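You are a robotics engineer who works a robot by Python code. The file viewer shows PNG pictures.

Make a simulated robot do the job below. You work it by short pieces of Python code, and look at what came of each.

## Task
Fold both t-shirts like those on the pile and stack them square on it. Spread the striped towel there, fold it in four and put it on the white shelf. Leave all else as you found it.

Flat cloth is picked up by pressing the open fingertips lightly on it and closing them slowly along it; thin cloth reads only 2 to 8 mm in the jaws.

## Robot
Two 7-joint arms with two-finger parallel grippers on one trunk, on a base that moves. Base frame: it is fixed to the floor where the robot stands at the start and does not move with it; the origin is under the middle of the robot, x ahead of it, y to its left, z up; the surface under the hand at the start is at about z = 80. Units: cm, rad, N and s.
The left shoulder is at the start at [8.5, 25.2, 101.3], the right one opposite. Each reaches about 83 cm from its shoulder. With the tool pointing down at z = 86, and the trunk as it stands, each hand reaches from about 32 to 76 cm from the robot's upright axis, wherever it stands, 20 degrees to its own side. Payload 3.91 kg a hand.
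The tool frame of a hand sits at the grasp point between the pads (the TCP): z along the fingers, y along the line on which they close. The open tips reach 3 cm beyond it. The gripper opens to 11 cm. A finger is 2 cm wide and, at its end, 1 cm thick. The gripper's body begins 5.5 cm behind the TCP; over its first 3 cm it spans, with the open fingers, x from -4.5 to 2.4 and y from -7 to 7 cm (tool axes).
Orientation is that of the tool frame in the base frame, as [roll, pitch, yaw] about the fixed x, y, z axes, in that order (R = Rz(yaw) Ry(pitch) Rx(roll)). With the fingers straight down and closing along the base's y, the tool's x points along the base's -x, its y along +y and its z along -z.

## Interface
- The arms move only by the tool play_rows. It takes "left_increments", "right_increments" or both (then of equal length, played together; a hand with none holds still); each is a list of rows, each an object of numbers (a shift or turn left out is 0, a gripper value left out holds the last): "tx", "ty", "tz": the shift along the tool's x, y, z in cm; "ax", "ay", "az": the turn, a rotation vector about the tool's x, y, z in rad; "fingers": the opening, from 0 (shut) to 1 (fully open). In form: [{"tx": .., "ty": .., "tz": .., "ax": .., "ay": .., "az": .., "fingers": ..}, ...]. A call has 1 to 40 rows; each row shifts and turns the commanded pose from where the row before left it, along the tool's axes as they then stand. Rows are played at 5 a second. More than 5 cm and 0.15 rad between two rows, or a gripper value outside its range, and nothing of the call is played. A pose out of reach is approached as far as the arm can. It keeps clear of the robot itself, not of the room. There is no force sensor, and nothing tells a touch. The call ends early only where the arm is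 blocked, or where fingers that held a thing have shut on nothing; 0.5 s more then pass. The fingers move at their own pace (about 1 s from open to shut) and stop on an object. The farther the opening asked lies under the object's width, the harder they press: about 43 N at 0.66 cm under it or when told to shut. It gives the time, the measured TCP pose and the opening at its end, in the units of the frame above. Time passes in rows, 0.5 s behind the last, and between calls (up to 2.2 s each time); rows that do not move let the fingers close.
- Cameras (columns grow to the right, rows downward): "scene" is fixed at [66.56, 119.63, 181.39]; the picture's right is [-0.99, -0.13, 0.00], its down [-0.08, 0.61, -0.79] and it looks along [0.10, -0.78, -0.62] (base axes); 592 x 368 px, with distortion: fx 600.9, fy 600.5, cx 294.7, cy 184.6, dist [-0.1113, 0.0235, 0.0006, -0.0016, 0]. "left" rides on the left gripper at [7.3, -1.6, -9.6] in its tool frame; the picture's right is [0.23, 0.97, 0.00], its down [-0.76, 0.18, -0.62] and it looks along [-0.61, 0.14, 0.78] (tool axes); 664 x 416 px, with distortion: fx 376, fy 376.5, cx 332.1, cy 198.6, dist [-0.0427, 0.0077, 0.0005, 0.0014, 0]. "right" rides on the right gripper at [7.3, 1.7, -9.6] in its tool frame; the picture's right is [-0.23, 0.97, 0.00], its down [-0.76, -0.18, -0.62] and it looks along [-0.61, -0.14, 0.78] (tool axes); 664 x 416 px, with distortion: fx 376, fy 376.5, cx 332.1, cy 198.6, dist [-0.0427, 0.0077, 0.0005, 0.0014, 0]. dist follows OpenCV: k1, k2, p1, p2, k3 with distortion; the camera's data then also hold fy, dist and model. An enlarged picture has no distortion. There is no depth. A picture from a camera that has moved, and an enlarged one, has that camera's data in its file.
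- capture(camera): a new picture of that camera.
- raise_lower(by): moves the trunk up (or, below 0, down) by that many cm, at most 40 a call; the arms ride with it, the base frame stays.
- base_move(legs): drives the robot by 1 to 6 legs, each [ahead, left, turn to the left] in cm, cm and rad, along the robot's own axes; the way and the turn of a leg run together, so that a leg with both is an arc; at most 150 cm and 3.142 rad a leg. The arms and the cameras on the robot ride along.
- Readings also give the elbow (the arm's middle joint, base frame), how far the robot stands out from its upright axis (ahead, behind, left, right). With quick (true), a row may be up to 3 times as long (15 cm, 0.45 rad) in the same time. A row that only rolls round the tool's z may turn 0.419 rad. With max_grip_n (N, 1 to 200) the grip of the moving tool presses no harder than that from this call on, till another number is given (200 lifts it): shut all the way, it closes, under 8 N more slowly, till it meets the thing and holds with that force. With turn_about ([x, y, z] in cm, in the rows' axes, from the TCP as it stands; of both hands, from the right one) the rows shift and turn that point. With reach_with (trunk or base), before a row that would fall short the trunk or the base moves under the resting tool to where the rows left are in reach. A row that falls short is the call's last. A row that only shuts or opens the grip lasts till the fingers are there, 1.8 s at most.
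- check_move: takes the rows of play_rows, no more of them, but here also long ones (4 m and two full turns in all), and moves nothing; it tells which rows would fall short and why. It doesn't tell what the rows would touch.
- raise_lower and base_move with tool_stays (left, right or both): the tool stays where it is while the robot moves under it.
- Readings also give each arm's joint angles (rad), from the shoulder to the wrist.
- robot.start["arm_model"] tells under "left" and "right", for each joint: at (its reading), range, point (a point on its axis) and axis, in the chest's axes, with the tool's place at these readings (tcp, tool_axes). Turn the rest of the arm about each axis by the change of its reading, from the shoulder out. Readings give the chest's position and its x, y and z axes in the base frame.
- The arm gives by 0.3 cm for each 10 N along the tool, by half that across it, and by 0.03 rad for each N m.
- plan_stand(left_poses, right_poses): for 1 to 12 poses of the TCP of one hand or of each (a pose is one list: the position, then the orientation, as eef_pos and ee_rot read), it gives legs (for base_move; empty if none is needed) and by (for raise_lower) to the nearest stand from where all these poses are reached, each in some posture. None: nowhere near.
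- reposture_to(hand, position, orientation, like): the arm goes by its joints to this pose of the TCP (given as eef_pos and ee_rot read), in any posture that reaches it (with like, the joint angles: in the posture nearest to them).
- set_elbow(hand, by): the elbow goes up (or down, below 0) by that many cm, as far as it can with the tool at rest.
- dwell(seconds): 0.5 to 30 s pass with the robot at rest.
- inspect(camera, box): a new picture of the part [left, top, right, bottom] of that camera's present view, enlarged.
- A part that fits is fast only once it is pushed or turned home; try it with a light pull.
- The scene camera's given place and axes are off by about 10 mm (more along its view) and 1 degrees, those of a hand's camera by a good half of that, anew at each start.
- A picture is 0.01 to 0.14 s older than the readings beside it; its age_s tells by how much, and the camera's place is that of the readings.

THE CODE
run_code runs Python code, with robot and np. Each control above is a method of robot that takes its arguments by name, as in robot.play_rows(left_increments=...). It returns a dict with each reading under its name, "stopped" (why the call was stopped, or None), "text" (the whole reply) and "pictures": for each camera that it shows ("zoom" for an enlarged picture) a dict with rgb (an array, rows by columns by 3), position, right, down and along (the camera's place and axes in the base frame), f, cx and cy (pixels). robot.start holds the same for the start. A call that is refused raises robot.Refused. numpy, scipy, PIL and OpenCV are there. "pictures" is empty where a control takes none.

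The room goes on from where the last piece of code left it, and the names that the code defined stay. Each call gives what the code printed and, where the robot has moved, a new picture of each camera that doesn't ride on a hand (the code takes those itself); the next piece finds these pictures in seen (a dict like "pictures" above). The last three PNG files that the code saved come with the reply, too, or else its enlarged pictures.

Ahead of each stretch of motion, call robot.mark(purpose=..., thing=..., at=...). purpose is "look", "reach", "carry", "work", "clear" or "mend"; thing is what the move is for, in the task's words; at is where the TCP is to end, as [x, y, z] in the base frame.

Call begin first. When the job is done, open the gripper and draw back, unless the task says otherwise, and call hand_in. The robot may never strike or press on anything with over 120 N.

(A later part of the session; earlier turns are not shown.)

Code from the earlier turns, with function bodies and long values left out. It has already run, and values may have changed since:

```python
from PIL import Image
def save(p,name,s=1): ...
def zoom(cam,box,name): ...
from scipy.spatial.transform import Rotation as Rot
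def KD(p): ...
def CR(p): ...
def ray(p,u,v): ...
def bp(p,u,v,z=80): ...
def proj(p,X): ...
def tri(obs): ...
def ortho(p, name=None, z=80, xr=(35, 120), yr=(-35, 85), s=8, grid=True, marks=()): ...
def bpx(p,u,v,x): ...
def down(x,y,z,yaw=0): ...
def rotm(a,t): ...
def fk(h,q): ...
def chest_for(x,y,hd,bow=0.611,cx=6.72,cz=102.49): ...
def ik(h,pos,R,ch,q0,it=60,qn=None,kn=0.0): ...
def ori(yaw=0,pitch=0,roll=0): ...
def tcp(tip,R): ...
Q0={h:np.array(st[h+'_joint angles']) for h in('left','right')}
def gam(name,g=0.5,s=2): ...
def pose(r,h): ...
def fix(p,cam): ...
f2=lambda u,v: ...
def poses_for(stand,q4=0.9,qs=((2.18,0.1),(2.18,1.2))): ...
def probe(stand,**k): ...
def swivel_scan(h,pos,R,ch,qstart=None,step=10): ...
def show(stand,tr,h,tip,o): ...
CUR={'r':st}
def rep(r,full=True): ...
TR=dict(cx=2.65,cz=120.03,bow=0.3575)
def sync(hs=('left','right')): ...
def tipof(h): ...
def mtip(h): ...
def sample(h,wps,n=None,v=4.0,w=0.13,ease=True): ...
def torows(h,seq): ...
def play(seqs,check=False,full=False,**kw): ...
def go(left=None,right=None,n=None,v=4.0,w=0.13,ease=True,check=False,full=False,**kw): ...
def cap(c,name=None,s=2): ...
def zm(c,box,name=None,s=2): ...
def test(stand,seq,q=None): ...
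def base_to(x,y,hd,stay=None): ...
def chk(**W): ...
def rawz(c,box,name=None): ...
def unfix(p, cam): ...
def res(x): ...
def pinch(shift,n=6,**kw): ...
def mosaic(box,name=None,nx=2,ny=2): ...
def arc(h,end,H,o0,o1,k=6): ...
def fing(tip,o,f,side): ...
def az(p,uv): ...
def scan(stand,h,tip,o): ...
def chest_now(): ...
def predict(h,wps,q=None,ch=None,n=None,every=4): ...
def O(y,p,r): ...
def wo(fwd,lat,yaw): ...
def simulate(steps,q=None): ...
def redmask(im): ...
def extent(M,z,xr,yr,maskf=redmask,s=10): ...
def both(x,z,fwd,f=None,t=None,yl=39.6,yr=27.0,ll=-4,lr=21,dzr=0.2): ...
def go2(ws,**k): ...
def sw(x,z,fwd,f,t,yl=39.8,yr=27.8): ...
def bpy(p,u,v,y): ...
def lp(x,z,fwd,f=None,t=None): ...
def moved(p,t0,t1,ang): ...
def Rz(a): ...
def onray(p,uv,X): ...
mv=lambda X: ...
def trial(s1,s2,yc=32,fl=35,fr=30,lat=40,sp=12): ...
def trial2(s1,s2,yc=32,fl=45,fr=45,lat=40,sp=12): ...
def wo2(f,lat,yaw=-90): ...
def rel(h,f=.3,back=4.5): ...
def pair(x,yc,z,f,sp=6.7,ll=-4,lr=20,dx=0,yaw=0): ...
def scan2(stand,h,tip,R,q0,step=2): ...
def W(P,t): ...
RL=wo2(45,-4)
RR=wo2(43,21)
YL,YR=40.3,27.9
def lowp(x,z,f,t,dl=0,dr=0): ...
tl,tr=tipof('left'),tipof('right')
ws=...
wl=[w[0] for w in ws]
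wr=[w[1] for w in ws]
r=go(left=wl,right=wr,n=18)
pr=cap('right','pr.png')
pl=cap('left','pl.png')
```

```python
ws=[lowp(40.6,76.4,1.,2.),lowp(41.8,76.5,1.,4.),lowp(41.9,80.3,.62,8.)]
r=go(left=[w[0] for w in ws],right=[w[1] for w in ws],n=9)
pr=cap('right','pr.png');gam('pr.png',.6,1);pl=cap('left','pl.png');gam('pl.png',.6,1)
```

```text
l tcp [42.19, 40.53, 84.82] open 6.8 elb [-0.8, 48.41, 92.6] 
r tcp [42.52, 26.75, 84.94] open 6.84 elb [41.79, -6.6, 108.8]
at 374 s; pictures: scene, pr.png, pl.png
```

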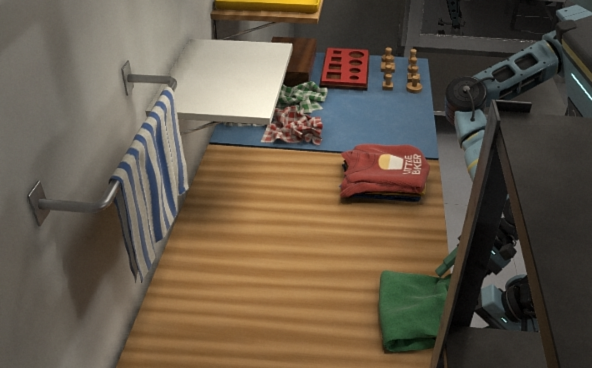

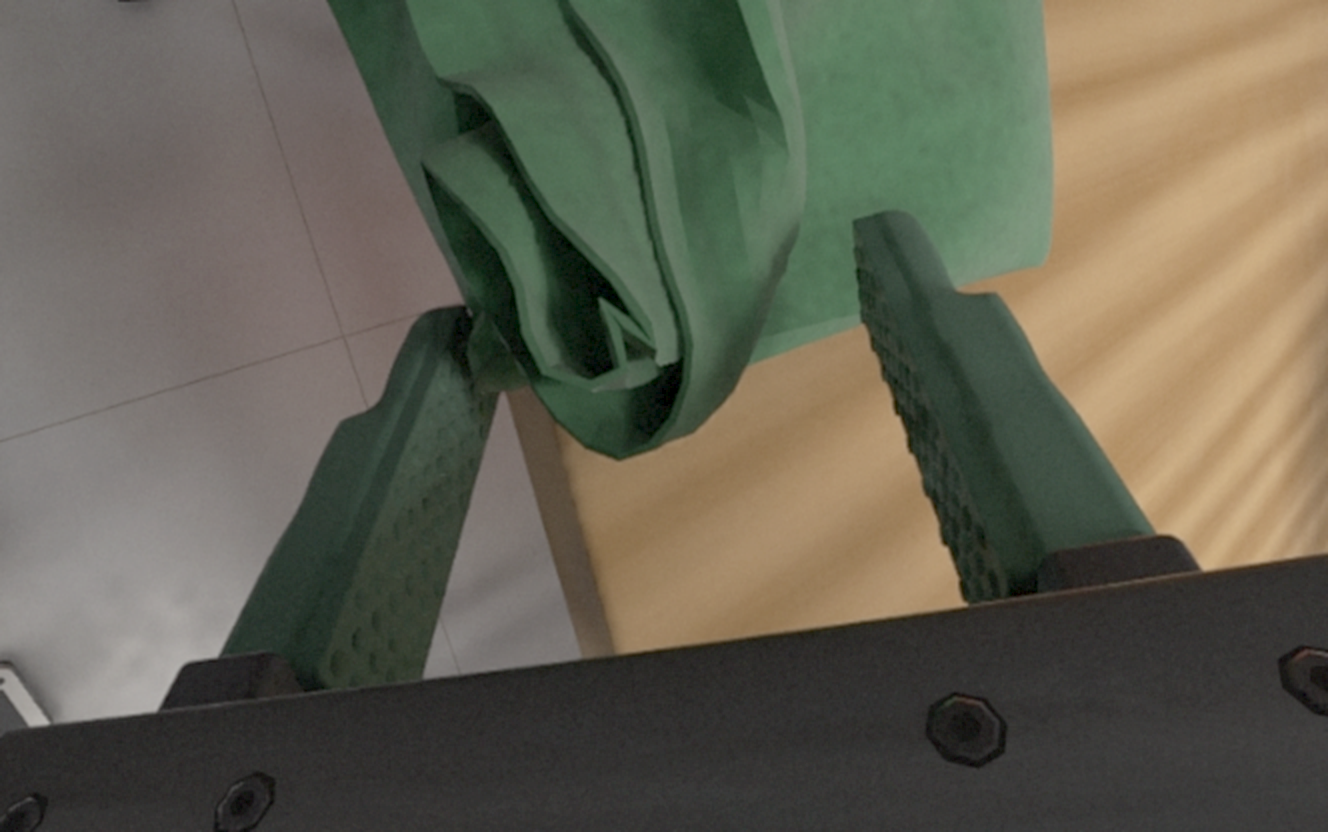

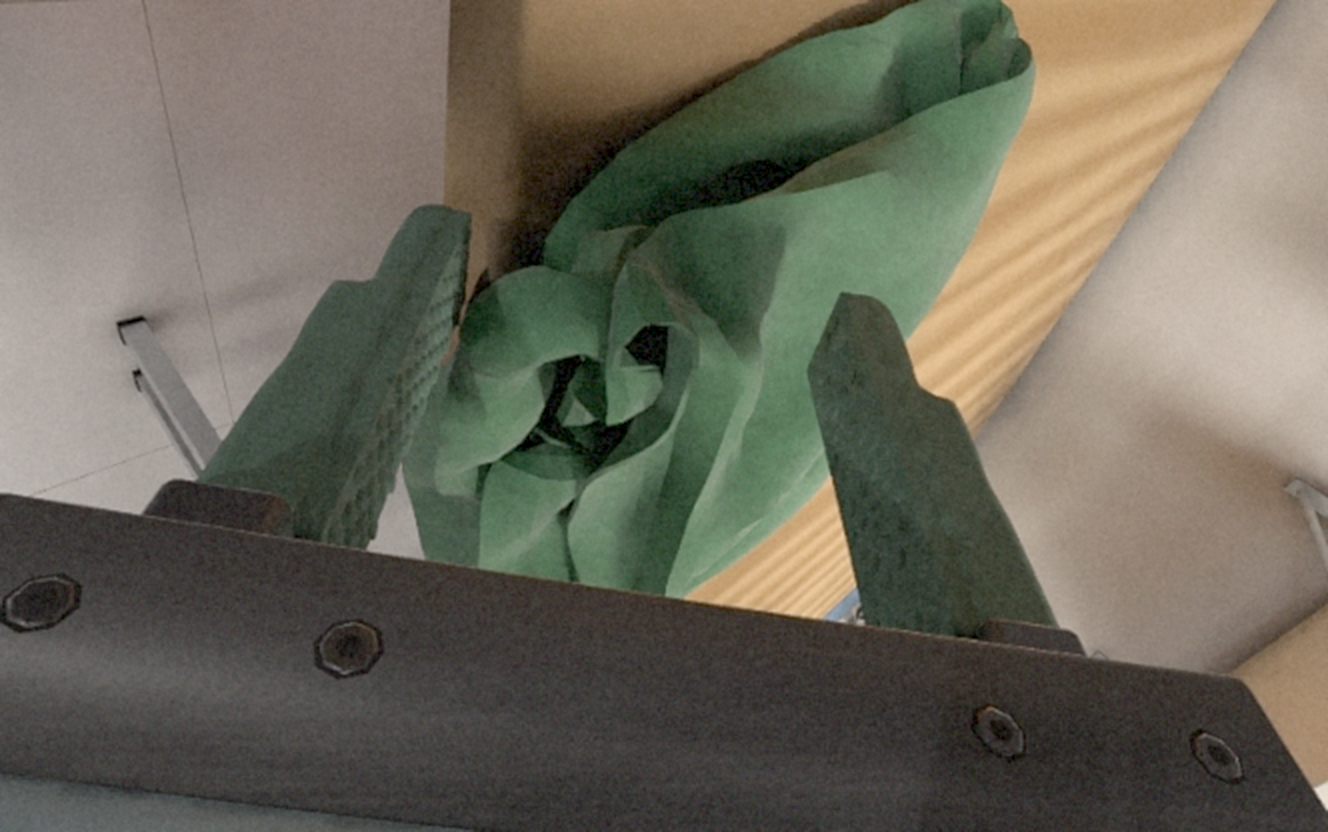

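```python
robot.mark(purpose='mend',thing='green t-shirt, open end',at=[34,40.5,86])
ws=[lowp(38.5,80.6,.7,3.),lowp(33.5,81,.62,6.)]
r=go(left=[w[0] for w in ws],right=[w[1] for w in ws],n=8)
pr=cap('right','pr.png');gam('pr.png',.6,1);pl=cap('left','pl.png');gam('pl.png',.6,1)
print(Q0)
```

```text
l tcp [33.79, 40.47, 85.58] open 6.8 elb [-9.7, 48.09, 96.29] 
r tcp [34.08, 26.81, 85.66] open 6.93 elb [39.8, -3.6, 107.7] 
{'left': array([ 2.76,  0.88, -1.68,  1.88,  2.03, -1.79,  1.03]), 'right': array([ 2.65,  0.44, -1.71,  1.35, -1.17,  1.72, -2.23])}
at 376 s; pictures: scene, pr.png, pl.png
```

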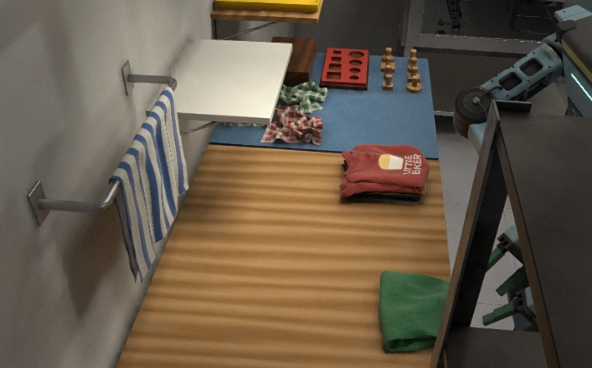

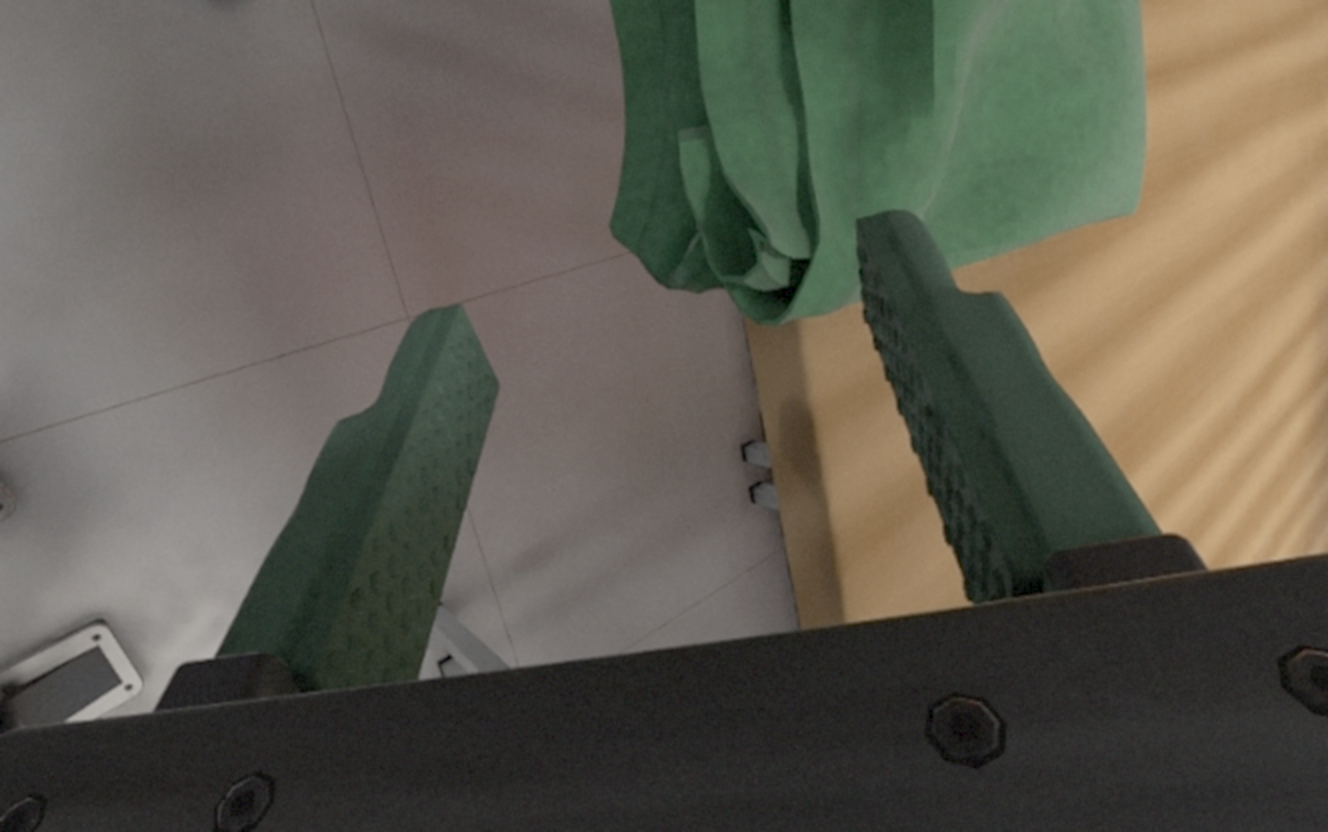

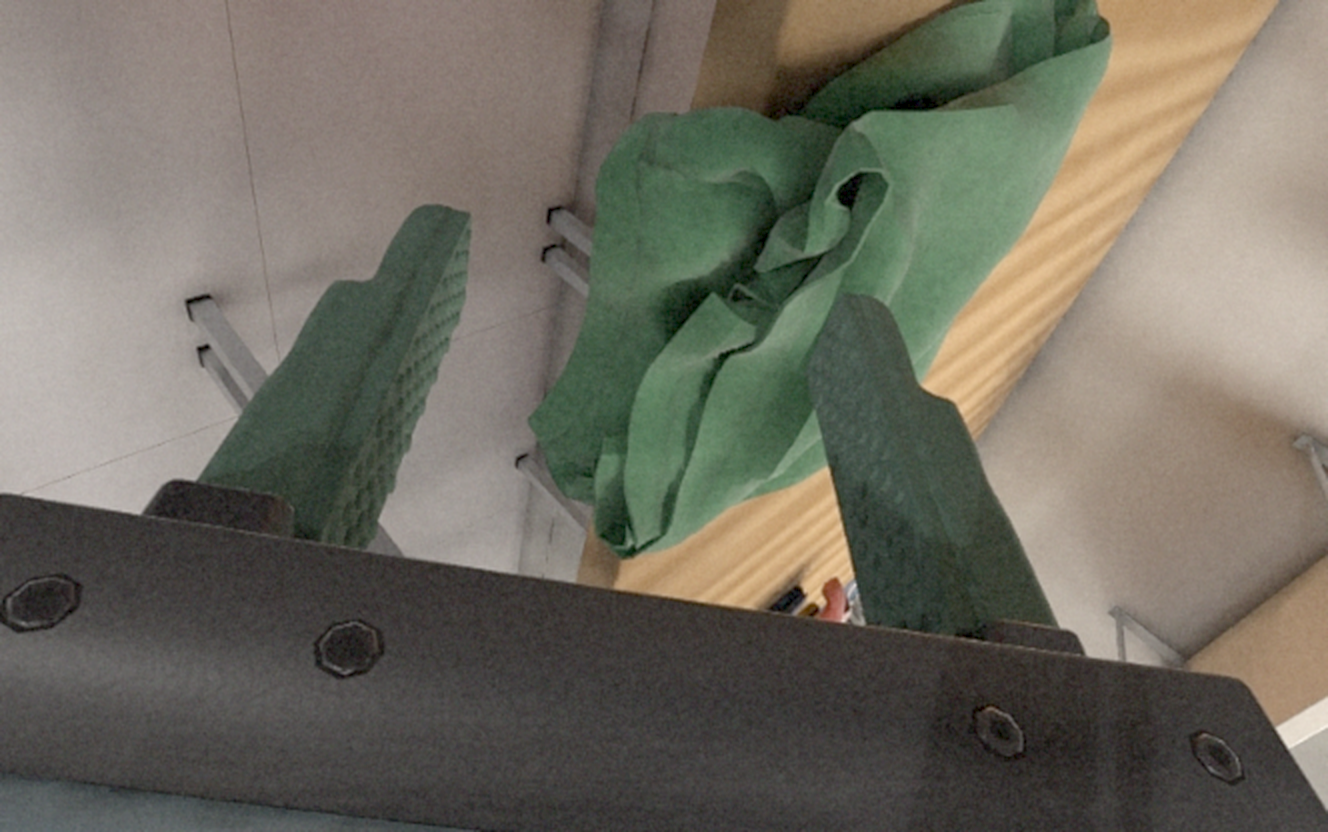

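```python
print('R collar tip',tri([(pr,*f2(612,228)),(pl,*f2(530,422))]))
print('R shoulder',tri([(pr,*f2(675,290)),(pl,*f2(570,497))]))
print('R hem corner',tri([(pr,*f2(768,324)),(pl,*f2(625,557))]))
print('R flap',tri([(pr,*f2(681,130)),(pl,*f2(603,437))]))
for uv in [(597,185),(645,116),(720,108),(790,115),(865,113),(757,270),(712,293)]:
    print(uv,[bp(pl,*f2(*uv),z).round(1).tolist() for z in (79,80.5,82.5)])
def mirror_test(stand,tipL,RLl,tipR,RRr,qL):
    ch=chest_for(stand[0],stand[1],np.radians(stand[2]),**TR)
    a=ik('left',tcp(tipL,RLl),RLl,ch,qL);print('L',a[0],a[1],a[2][3].round(0),a[2][5].round(0))
    b=ik('right',tcp(tipR,RRr),RRr,ch,np.array([0.2,0.3,0.,1.8,-0.3,-0.5,-1.4]));print('R',b[0],b[1],b[2][3].round(0),b[2][5].round(0))
    return a[0],b[0]
qL=np.array(CUR['r']['left_joint angles']);print(qL,CUR['r']['right_joint angles'])
for st in [(5,4.6,8),(0,15,0),(-5,18,0)]:
    print(st);qa,qb=mirror_test(st,(42,40.3,81),wo2(85,-4),(42,28,81),wo2(85,15,90),qL)
```

```text
R collar tip (array([39.49, 28.92, 77.09]), [0.01770765066753125, 0.01770765066752645])
R shoulder (array([39.51, 27.22, 79.55]), [0.13065403632619438, 0.1306540363261931])
R hem corner (array([40.03, 26.28, 82.21]), [0.17916798831103226, 0.17916798831102554])
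R flap (array([39.85, 30.92, 80.27]), [0.07343068083619814, 0.07343068083620972])
(597, 185) [[38.5, 39.6, 79.0], [37.0, 40.7, 80.5], [34.9, 42.2, 82.5]]
(645, 116) [[39.6, 41.3, 79.0], [38.0, 42.2, 80.5], [35.7, 43.4, 82.5]]
(720, 108) [[42.4, 41.1, 79.0], [40.4, 42.1, 80.5], [37.7, 43.3, 82.5]]
(790, 115) [[45.9, 40.6, 79.0], [43.4, 41.6, 80.5], [40.2, 42.9, 82.5]]
(865, 113) [[50.5, 40.1, 79.0], [47.4, 41.2, 80.5], [43.4, 42.6, 82.5]]
(757, 270) [[47.4, 34.4, 79.0], [44.8, 36.2, 80.5], [41.2, 38.6, 82.5]]
(712, 293) [[45.1, 34.2, 79.0], [42.7, 36.0, 80.5], [39.6, 38.4, 82.5]]
[-0.26  0.64  0.11  2.44  0.44 -0.96 -1.29] [1.562, -0.291, -2.019, 1.74, -2.768, 1.55, 0.702]
(5, 4.6, 8)
L [-0.2   0.45 -0.04  1.96  0.28  0.13 -1.48] 0.0014473488803540707 [-9. 43. 92.] [20. 42. 83.]
R [ 0.29 -0.35 -1.01  1.2  -1.78 -0.93  0.09] 0.00027418394064313137 [11. -6. 89.] [21. 22. 83.]
(0, 15, 0)
L [-0.18  0.1  -0.02  2.   -0.07  0.03 -1.42] 0.00026054403644762034 [-10.  44.  89.] [20. 42. 83.]
R [ 0.2  -0.2  -0.85  1.47 -1.75 -0.59 -0.01] 0.00581821137471763 [ 1. -1. 87.] [21. 22. 83.]
(-5, 18, 0)
L [-0.03  0.04 -0.07  1.91 -0.17 -0.04 -1.39] 0.0003779021893822975 [-10.  44.  87.] [20. 42. 83.]
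R [ 0.2  -0.27 -0.64  1.47 -1.82 -0.38 -0.01] 0.00013429144213398785 [-3.  3. 88.] [21. 22. 83.]
at 376 s; pictures: none, as the robot has not moved
```

```python
st=(-6,16,0)
qa,qb=mirror_test(st,(42,40.3,81),wo2(85,-4),(42,28,81),wo2(85,10,90),qL)
qa2,qb2=mirror_test(st,(43,40.3,79),wo2(88,-4),(43,28.5,79),wo2(88,10,90),qL)
qa3,qb3=mirror_test(st,(30,42,84),wo2(80,-4),(28,22,88),wo2(80,10,90),qL)
ch=chest_for(st[0],st[1],0,**TR)
# present right posture carried to that stand
qR=np.array(CUR['r']['right_joint angles'])
def fkw(h,q,ch):
    p,R,pts,_=fk(h,q);c,C=ch;return C@p+c,C@R,pts@C.T+c
for s in np.linspace(0,1,9):
    p,R,pts=fkw('right',qR+(qb3-qR)*s,ch);print(round(s,2),(p+3*R[:,2]).round(0),'wr',pts[5].round(0),'elb',pts[3].round(0))
p,R,pts=fkw('left',qL,ch);print('L',(p+3*R[:,2]).round(0),pts[5].round(0),pts[3].round(0))
```

```text
L [-0.    0.09 -0.05  1.89 -0.11 -0.04 -1.39] 0.00012132094131773631 [-10.  44.  87.] [20. 42. 83.]
R [ 0.4  -0.21 -0.89  1.33 -1.59 -0.73 -0.01] 0.0005385551718124122 [ 2. -0. 87.] [20. 24. 83.]
L [ 0.04  0.07 -0.04  1.76 -0.09  0.1  -1.42] 0.0024131201955153074 [-9. 43. 87.] [21. 42. 80.]
R [ 0.45 -0.24 -0.88  1.16 -1.79 -0.74  0.22] 0.00023078645410690748 [ 3.  1. 88.] [21. 25. 80.]
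L [-0.4   0.14  0.    2.25 -0.06 -0.09 -1.4 ] 0.009779702794632658 [-22.  46.  93.] [ 8. 44. 88.]
R [-0.31 -0.27 -0.75  2.   -1.63 -0.39 -0.5 ] 8.228341404067156e-05 [-19.   2.  93.] [ 7. 18. 92.]
0.0 [28. 35. 83.] wr [13. 29. 98.] elb [ 27.   3. 107.]
0.12 [14. 41. 82.] wr [  9.  30. 100.] elb [ 24.   3. 101.]
0.25 [ 3. 46. 87.] wr [  8.  31. 103.] elb [19.  3. 96.]
0.38 [-1. 50. 98.] wr [  8.  31. 104.] elb [14.  3. 92.]
0.5 [  2.  50. 107.] wr [  9.  30. 105.] elb [ 7.  3. 89.]
0.62 [ 11.  48. 112.] wr [ 10.  28. 103.] elb [ 1.  3. 88.]
0.75 [ 21.  42. 110.] wr [ 11.  25. 100.] elb [-6.  2. 88.]
0.88 [ 28.  33. 101.] wr [10. 22. 96.] elb [-13.   2.  90.]
1.0 [28. 22. 88.] wr [ 7. 18. 92.] elb [-19.   2.  93.]
L [29. 47. 83.] [14. 51. 98.] [-15.  61.  96.]
at 376 s; pictures: none, as the robot has not moved
```

```python
robot.mark(purpose='reach',thing='green t-shirt, open end',at=[36,2,101])
wr=[((36,18,90),wo2(45,25),.62),((38,4,99),wo2(50,30),.62)]
wl=[((36.5,41,82),wo2(80,-4),.62)]
predict('right',wr,n=10,every=5);predict('left',wl,n=10,every=10)
r=go(left=wl,right=wr,n=10)
r=base_to(-6,16,0,stay='left')
print(mtip('left'),mtip('right'))
```

```text
r 4 tip [36. 16. 91.] elb [ 45. -12. 113.] wr [ 22.   6. 105.] q [ 1.76 -0.   -2.04  2.32 -2.83  1.72  0.82] 
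r 6 tip [37. 10. 95.] elb [ 46. -16. 119.] wr [ 23.   1. 107.] q [ 1.94  0.1  -2.12  2.49 -2.84  1.72  0.93] ERR 2.5
r 7 tip [37.  8. 97.] elb [ 46. -17. 123.] wr [ 25.   0. 108.] q [ 2.06  0.13 -2.19  2.49 -2.84  1.67  1.01] ERR 7.5
r 8 tip [38.  6. 98.] elb [ 45. -16. 129.] wr [ 27.  -1. 109.] q [ 2.27  0.08 -2.31  2.49 -2.84  1.58  1.2 ] ERR 11.9
r 9 tip [38.  4. 99.] elb [ 32.  -3. 141.] wr [ 28.  -0. 111.] q [ 2.78 -0.38 -2.52  2.49 -2.84  1.33  1.91] ERR 16.3
l 9 tip [36. 41. 82.] elb [-14.  43.  96.] wr [15. 43. 86.] q [-0.41  0.49  0.05  2.09  0.33  0.09 -1.49] 
NOT PLAYED: right hand would fall short: row 7, 8, 9, 10 (row 7: joint 4, 5 at its end (1 is at the shoulder); short by 0.9 cm and 0.0 rad; no clear posture reaches the last pose from here; it does with the base -10.0 cm ahead and 0.0 to the left; with reach_with the robot looks for a place from which the rows are in reach)
Traceback (most recent call last):
  File "code167", line 5, in <module>
    r=go(left=wl,right=wr,n=10)
  File "code16", line 60, in go
    print('NOT PLAYED:',t);raise RuntimeError('reach')
                           ^^^^^^^^^^^^^^^^^^^^^^^^^^^
RuntimeError: reach
at 376 s; pictures: scene
```

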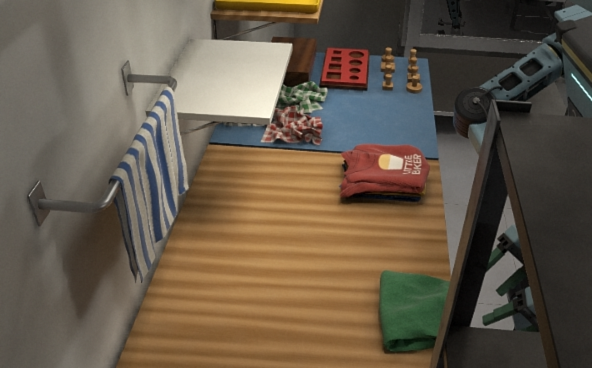

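```python
q=simulate([((-6,16,0),{}),(None,{'right':((44,12,101),wo2(35,20)),'left':((36.5,41,82),wo2(80,-4))})])
qe=mirror_test((-6,16,0),(42,40.3,81),wo2(85,-4),(46,10,101),wo2(75,10,90),qL)[1]
robot.mark(purpose='reach',thing='green t-shirt, open end',at=[42,11,103])
r=base_to(-6,16,0,stay='both')
r=go(left=[((36.5,41,82),wo2(80,-4),.62)],right=[((38,20,93),wo2(40,20),.62),((44,12,101),wo2(35,20),.62)],n=9,full=True)
```

```text
[-6. 16.  0.] l [35.91 40.3  83.41] elb [-6. 53. 89.] max [-6. 53.] wr [20. 42. 99.] q [ 0.11  0.38 -0.18  2.36  0.1  -1.26 -1.18] 
[-6. 16.  0.] r [35.99 27.9  83.53] elb [ 31.  -7. 111.] max [39. -4.] wr [22. 20. 99.] q [ 1.72  0.01 -2.05  1.87 -2.81  1.25  0.59] 
[-6. 16.  0.] l [36.5 41.  82. ] elb [-15.  46.  89.] max [-8. 53.] wr [15. 43. 86.] q [-0.17  0.17 -0.07  2.09 -0.31 -0.17 -1.13] 
[-6. 16.  0.] r [ 44.  12. 101.] elb [ 27. -25. 127.] max [32. -9.] wr [ 32.   4. 118.] q [ 2.22  0.57 -1.93  2.13 -2.16  0.94  0.14] 
L [-0.    0.09 -0.05  1.89 -0.11 -0.04 -1.39] 0.00012132094131773631 [-10.  44.  87.] [20. 42. 83.]
R [ 0.4  -0.18 -0.45  2.25 -0.36 -1.05 -1.41] 0.021130063466305332 [ 3. -2. 87.] [ 25.   6. 107.]
l tcp [34.04, 40.31, 85.51] open 6.8 elb [-6.3, 52.71, 88.91] q [0.094, 0.379, -0.183, 2.349, 0.094, -1.246, -1.183]
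r tcp [34.39, 26.63, 85.57] open 6.93 elb [30.9, -6.98, 111.01] q [1.693, 0.009, -2.053, 1.859, -2.82, 1.244, 0.588]
t 379.8 base [-5.79, 15.61, 0.001] chest [-3.17, 15.76, 120.48] [0.9405, 0.0028, -0.3397] out [46.0, 28.0, 44.0, 32.0] [-45.5, 6.0]
l tcp [33.56, 41.21, 82.55] open 6.8 elb [-15.49, 46.31, 89.99] q [-0.187, 0.171, -0.063, 2.073, -0.311, -0.148, -1.129]
r tcp [42.29, 10.96, 103.35] open 6.93 elb [27.71, -25.1, 125.92] q [2.15, 0.572, -1.892, 2.135, -2.182, 0.983, 0.133]
t 382.0 base [-5.79, 15.6, 0.001] chest [-3.23, 15.68, 120.56] [0.9414, 0.003, -0.3372] out [54.0, 28.0, 37.0, 48.0] [-45.5, 6.0]
at 382 s; pictures: scene
```

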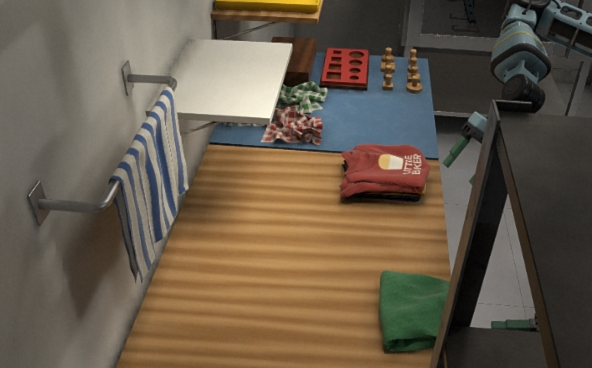

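```python
Re=wo2(75,10,90);te=np.array([45,13,100.]);ch=chest_now()
qe,e,pts=ik('right',tcp(te,Re),Re,ch,np.array([0.55,0.05,-0.7,2.2,-0.6,-0.9,-1.2]));print(qe,e,pts[3])
qR=np.array(CUR['r']['right_joint angles'])
for s in np.linspace(0,1,7):
    p,R,pts=fkw('right',qR+(qe-qR)*s,ch);print(round(s,2),(p+3*R[:,2]).round(0),'wr',pts[5].round(0),'elb',pts[3].round(0))
rpy=Rot.from_matrix(Re).as_euler('xyz')
robot.mark(purpose='reach',thing='green t-shirt, open end',at=[float(v) for v in tcp(te,Re)])
try:
    r=robot.reposture_to(hand='right',position=[float(v) for v in tcp(te,Re)],orientation=[float(v) for v in rpy],like=[float(v) for v in qe]);rep(r);sync(('right',))
except Exception as ex: print(ex)
```

```text
[ 0.45 -0.05 -0.64  2.2  -0.5  -1.09 -1.13] 0.031902212041956944 [ 4.51 -6.01 87.17]
0.0 [ 44.  12. 101.] wr [ 32.   4. 118.] elb [ 28. -25. 126.]
0.17 [ 30.  26. 101.] wr [ 29.   9. 115.] elb [ 30. -22. 118.]
0.33 [ 21.  33. 110.] wr [ 26.  12. 113.] elb [ 29. -18. 110.]
0.5 [ 22.  33. 122.] wr [ 25.  14. 113.] elb [ 26. -15. 102.]
0.67 [ 33.  28. 126.] wr [ 24.  14. 112.] elb [ 21. -12.  95.]
0.83 [ 43.  20. 118.] wr [ 24.  12. 110.] elb [13. -9. 90.]
1.0 [ 45.  13. 100.] wr [ 24.   9. 106.] elb [ 5. -6. 87.]
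l tcp [33.55, 41.19, 82.54] open 6.8 elb [-15.49, 46.31, 89.99] q [-0.185, 0.171, -0.065, 2.079, -0.311, -0.152, -1.129]
r tcp [42.11, 12.48, 100.75] open 6.93 elb [25.6, -21.51, 103.89] q [1.382, 0.461, -1.546, 2.197, -0.257, -1.555, -0.061]
t 386.3 base [-5.79, 15.6, 0.001] chest [-3.2, 15.7, 120.44] [0.9405, 0.003, -0.3397] out [52.0, 28.0, 37.0, 43.0] [-45.5, 6.0]
at 386 s; pictures: scene
```

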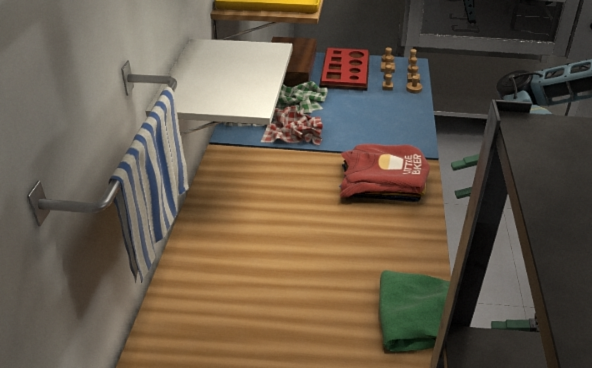

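```python
YL,YR=40.2,28.3
def lw(h,x,z,pitch,f,t=None):
    R=wo2(pitch,-4) if h=='left' else wo2(pitch,8,90)
    side=-1 if R[2,1]>0 else 1
    w=(fing((x,YL if h=='left' else YR,z),R,f,side),R,f)
    return w+(t,) if t else w
wl=[lw('left',36.5,76,88,.9)]
wr=[((37,20,91),wo2(82,9,90),.8),lw('right',36.5,75.3,88,1.)]
predict('right',wr,n=12,every=4);predict('left',wl,n=12,every=12)
robot.mark(purpose='reach',thing='green t-shirt, open end',at=[39,28,81])
r=go(left=wl,right=wr,n=12,full=True)
pr=cap('right','pr.png');gam('pr.png',.6,1);pl=cap('left','pl.png');gam('pl.png',.6,1)
```

```text
r 3 tip [39. 17. 95.] elb [ 24. -17.  99.] wr [18. 13. 99.] q [ 1.25  0.31 -1.72  2.14 -0.55 -1.7  -0.  ] 
r 7 tip [37. 23. 87.] elb [ 21. -10.  95.] wr [15. 20. 90.] q [ 1.12  0.11 -1.85  1.78 -0.75 -1.68  0.14] 
r 11 tip [37. 28. 81.] elb [18. -3. 93.] wr [15. 25. 82.] q [ 1.01 -0.1  -1.9   1.33 -0.84 -1.59  0.32] 
l 11 tip [37. 40. 81.] elb [-15.  42.  89.] wr [15. 42. 82.] q [-0.17  0.04 -0.01  1.93 -0.36  0.13 -1.17] 
l tcp [33.63, 40.36, 81.08] open 9.9 elb [-15.2, 42.21, 89.39] q [-0.169, 0.04, -0.009, 1.934, -0.367, 0.129, -1.173]
r tcp [33.68, 27.81, 80.91] open 11.0 elb [17.99, -3.33, 93.21] q [1.004, -0.099, -1.904, 1.333, -0.843, -1.592, 0.314]
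t 389.1 base [-5.79, 15.6, 0.001] chest [-3.2, 15.7, 120.45] [0.9406, 0.003, -0.3396] out [43.0, 28.0, 36.0, 31.0] [-45.5, 6.0]
at 389 s; pictures: scene, pr.png, pl.png
```

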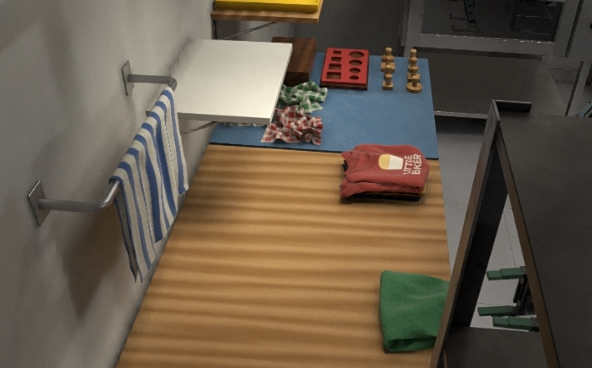

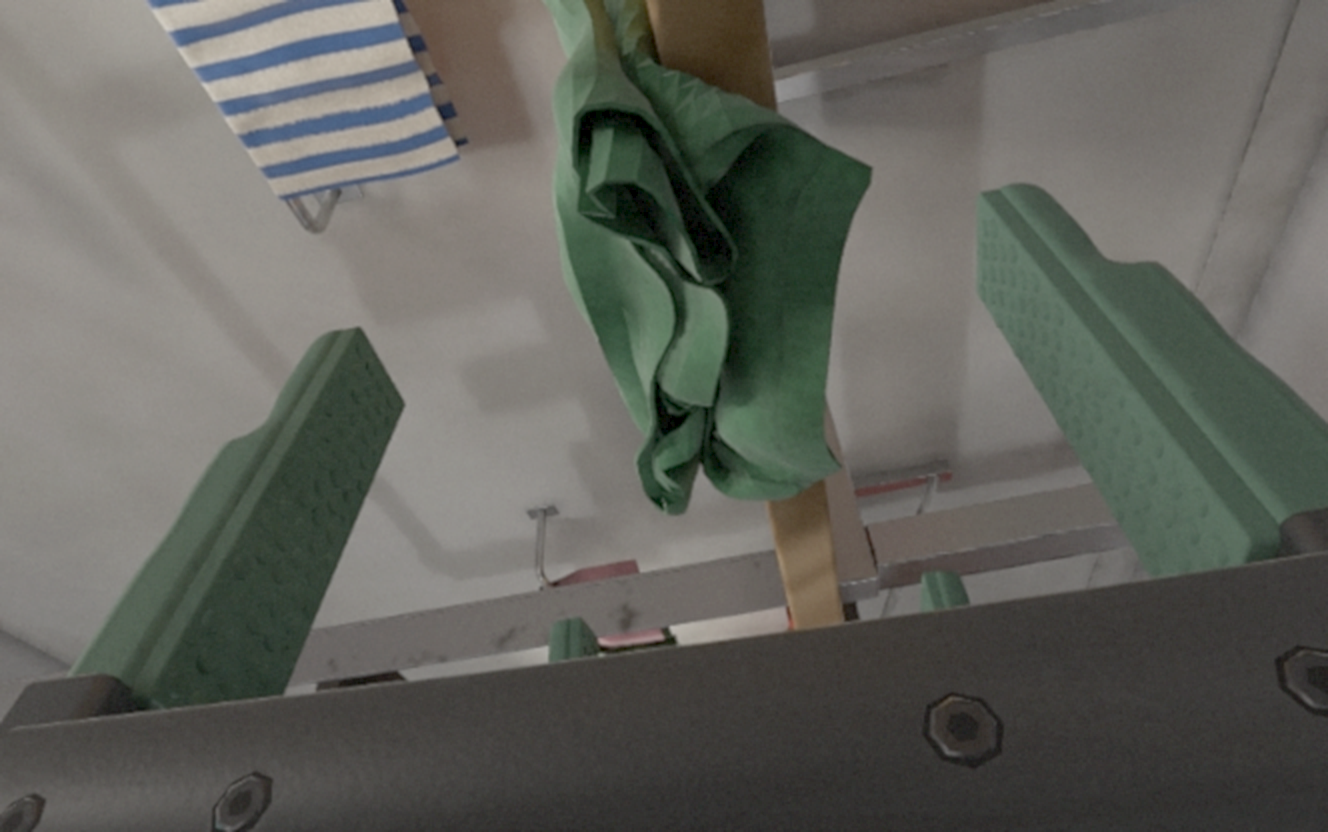

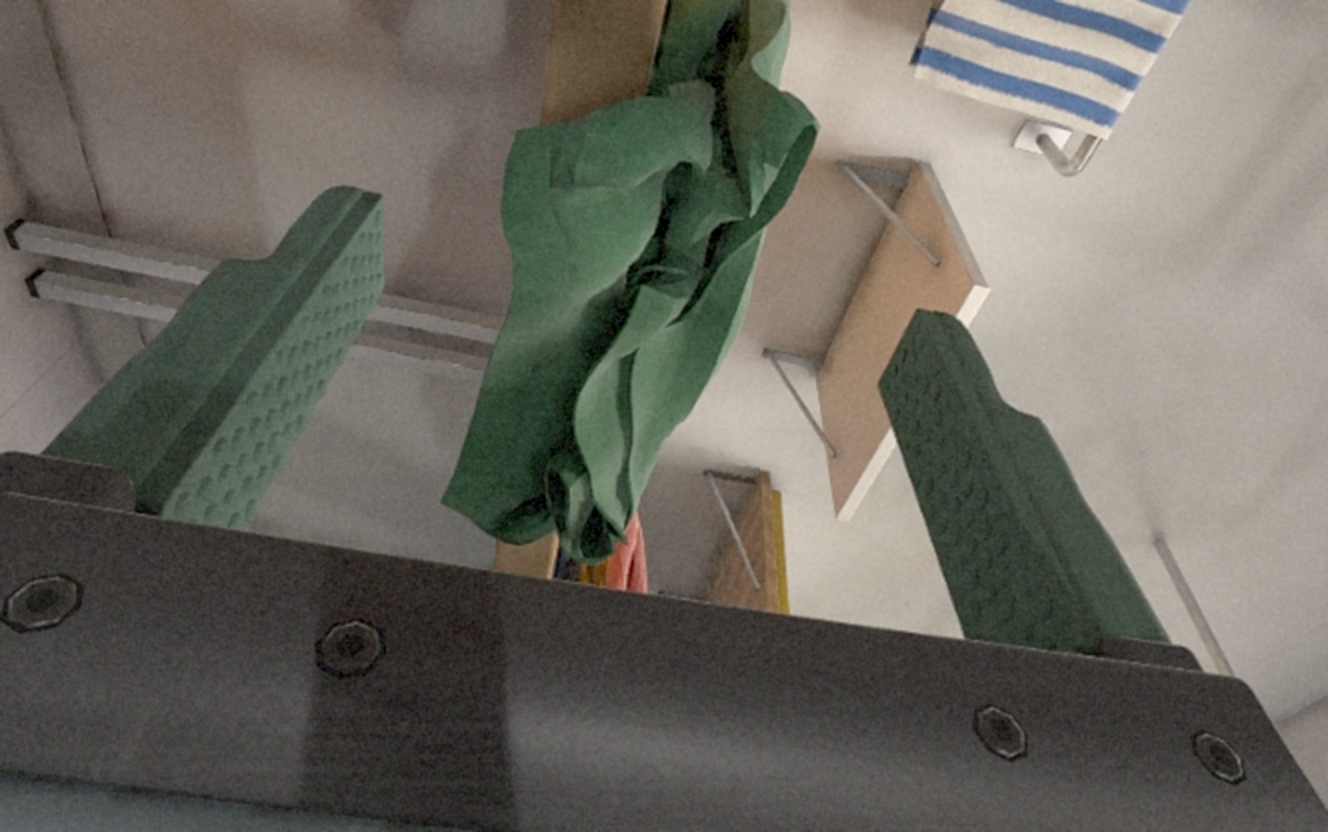

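```python
print(tipof('left'),tipof('right'))
print(mtip('left'),mtip('right'))
pL=cap('left','L.png');pR=cap('right','R.png')
M=mosaic([255,220,475,368],'S.png',3,2)
```

```text
[36.67 40.2  80.95] [36.69 28.3  80.8 ]
[36.62 40.15 80.97] [36.65 28.24 80.81]
at 389 s; pictures: L.png, R.png, S.png
```

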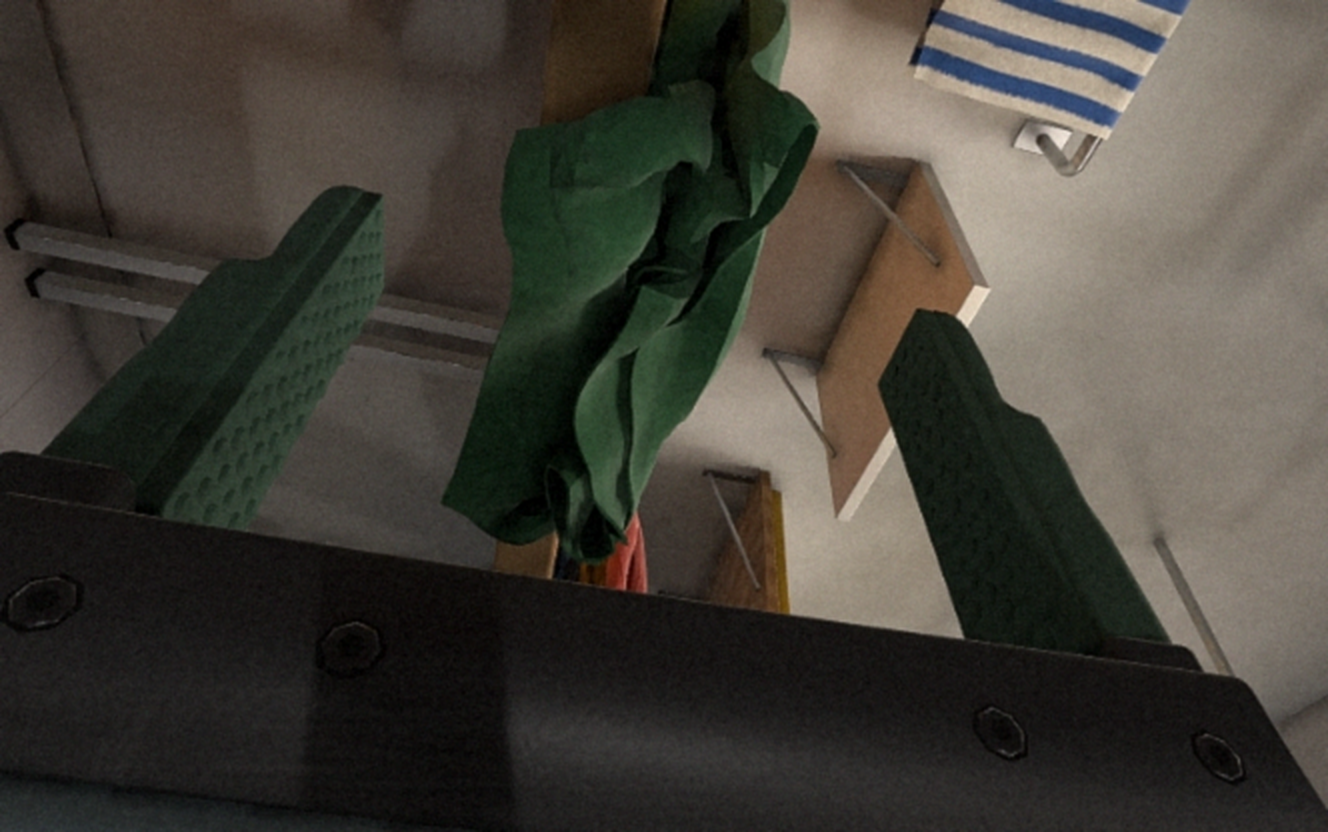

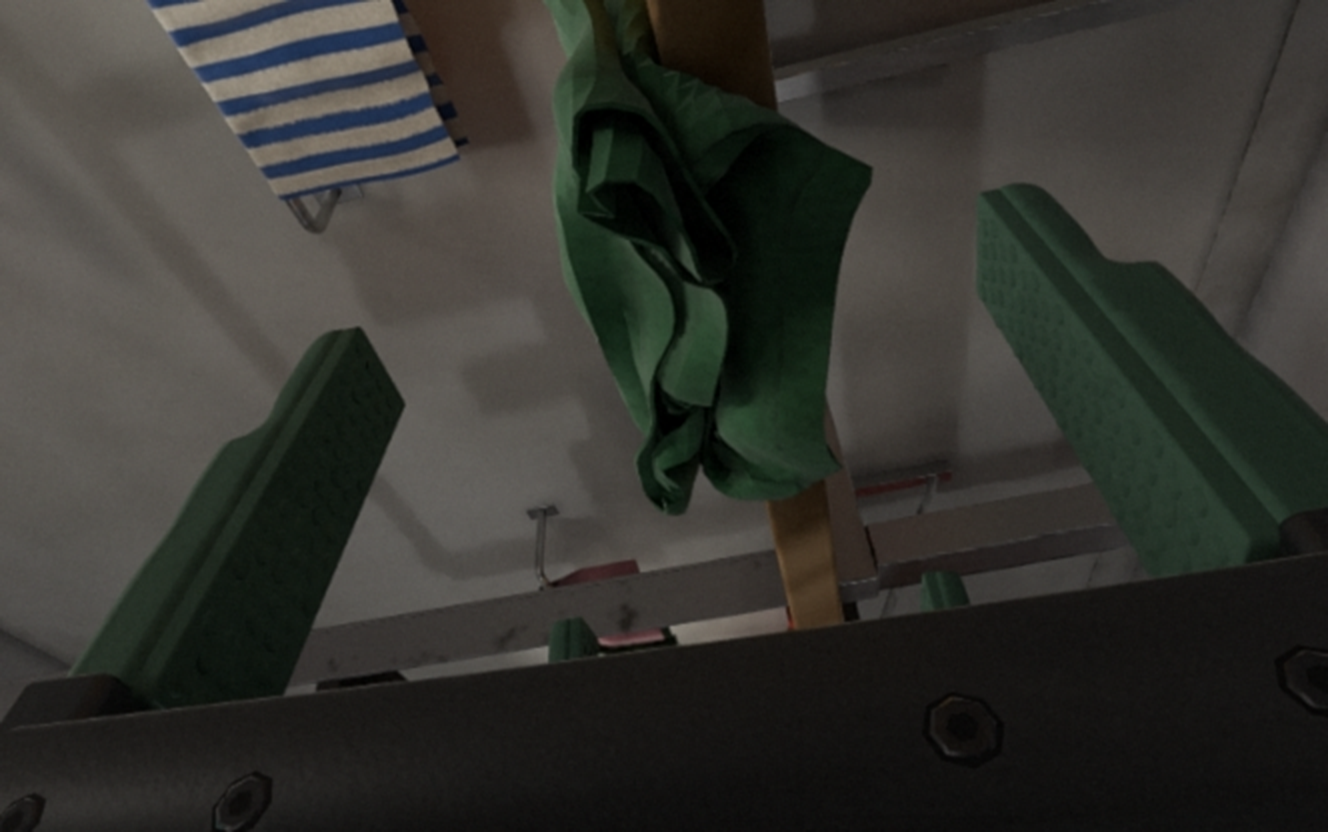

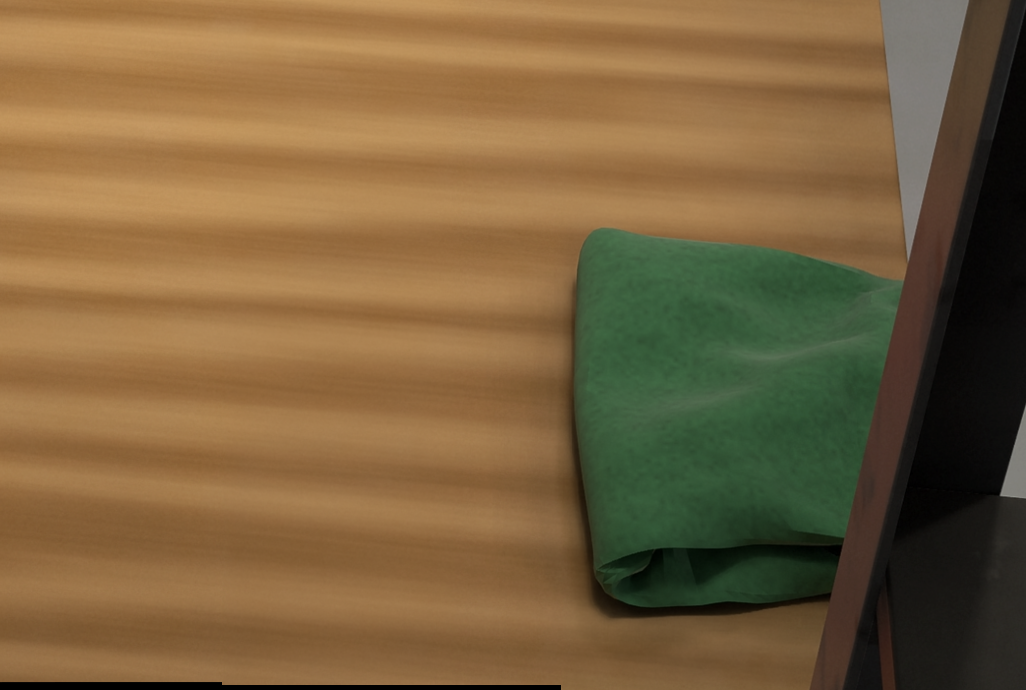

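```python
L=[lw('left',42.3,76.0,88,.9),lw('left',41.7,77.3,84,.85),lw('left',41.6,79.2,72,.75),lw('left',41.7,80.6,60,.65)]
Rr=[lw('right',42.3,75.6,88,1.),lw('right',41.7,77.3,85,.9),lw('right',41.6,79.2,78,.75),lw('right',41.7,80.6,70,.6)]
for h,w_ in (('left',L),('right',Rr)):
    predict(h,w_,n=14,every=3)
for w_ in L+Rr:
    t,R,f=w_[:3]
    s=1 if R[2,1]>0 else -1
    print('up',(t+s*f*5.5*R[:,1]).round(1),'low',(t-s*f*5.5*R[:,1]).round(1),'low back',(t-s*(f*5.5+1)*R[:,1]).round(1))
```

```text
l 2 tip [42. 40. 81.] elb [-11.  43.  88.] wr [20. 42. 82.] q [-0.02  0.06 -0.03  1.84 -0.36  0.07 -1.16] 
l 5 tip [42. 40. 82.] elb [-10.  45.  88.] wr [20. 42. 85.] q [-0.01  0.15 -0.09  1.94 -0.33 -0.14 -1.12] 
l 8 tip [43. 40. 83.] elb [-8. 50. 88.] wr [22. 42. 90.] q [ 0.05  0.28 -0.17  2.06 -0.21 -0.48 -1.11] 
l 11 tip [43. 40. 84.] elb [-5. 52. 88.] wr [24. 42. 93.] q [ 0.13  0.35 -0.21  2.12 -0.09 -0.75 -1.12] 
l 13 tip [43. 40. 84.] elb [-4. 53. 89.] wr [24. 42. 95.] q [ 0.18  0.38 -0.22  2.14 -0.02 -0.87 -1.13] 
r 2 tip [41. 28. 81.] elb [19. -3. 94.] wr [19. 25. 82.] q [ 1.05 -0.11 -1.87  1.25 -0.81 -1.5   0.35] 
r 5 tip [42. 28. 81.] elb [20. -3. 95.] wr [21. 25. 83.] q [ 1.07 -0.1  -1.84  1.26 -0.77 -1.47  0.34] 
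r 8 tip [42. 28. 83.] elb [21. -4. 95.] wr [21. 25. 87.] q [ 1.11 -0.06 -1.77  1.41 -0.64 -1.47  0.22] 
r 11 tip [43. 28. 84.] elb [22. -5. 96.] wr [22. 25. 90.] q [ 1.12 -0.04 -1.7   1.48 -0.51 -1.46  0.14] 
r 13 tip [43. 28. 84.] elb [22. -5. 96.] wr [22. 25. 91.] q [ 1.13 -0.04 -1.67  1.51 -0.44 -1.45  0.11] 
up [42.6 40.2 85.9] low [42.3 40.2 76. ] low back [42.3 40.2 75. ]
up [42.7 40.2 86.6] low [41.7 40.2 77.3] low back [41.6 40.2 76.3]
up [44.1 40.2 87. ] low [41.6 40.2 79.2] low back [41.3 40.2 78.2]
up [45.3 40.2 86.8] low [41.7 40.2 80.6] low back [41.2 40.2 79.7]
up [42.7 28.3 86.6] low [42.3 28.3 75.6] low back [42.3 28.3 74.6]
up [42.6 28.3 87.2] low [41.7 28.3 77.3] low back [41.6 28.3 76.3]
up [43.3 28.3 87.3] low [41.6 28.3 79.2] low back [41.4 28.3 78.2]
up [44.  28.3 86.8] low [41.7 28.3 80.6] low back [41.4 28.3 79.7]
at 389 s; pictures: none, as the robot has not moved
```

```python
robot.mark(purpose='reach',thing='green t-shirt',at=[41,34,84])
L=[lw('left',42.1,76.0,88,.9,3),lw('left',41.6,77.3,84,.85,4.2),lw('left',41.5,79.2,72,.75,6),lw('left',41.6,80.6,60,.65,8)]
Rr=[lw('right',42.1,75.6,88,1.,3),lw('right',41.6,77.3,85,.9,4.2),lw('right',41.5,79.2,78,.75,6),lw('right',41.6,80.6,70,.6,8)]
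r=go(left=L,right=Rr,n=14)
pL=cap('left','L.png');pR=cap('right','R.png')
M=mosaic([255,220,475,368],'S.png',3,2)
```

```text
l tcp [40.73, 40.37, 85.22] open 7.19 elb [-4.0, 52.11, 88.39] 
r tcp [39.94, 27.78, 84.72] open 6.62 elb [21.89, -5.42, 96.01]
at 392 s; pictures: scene, L.png, R.png, S.png
```

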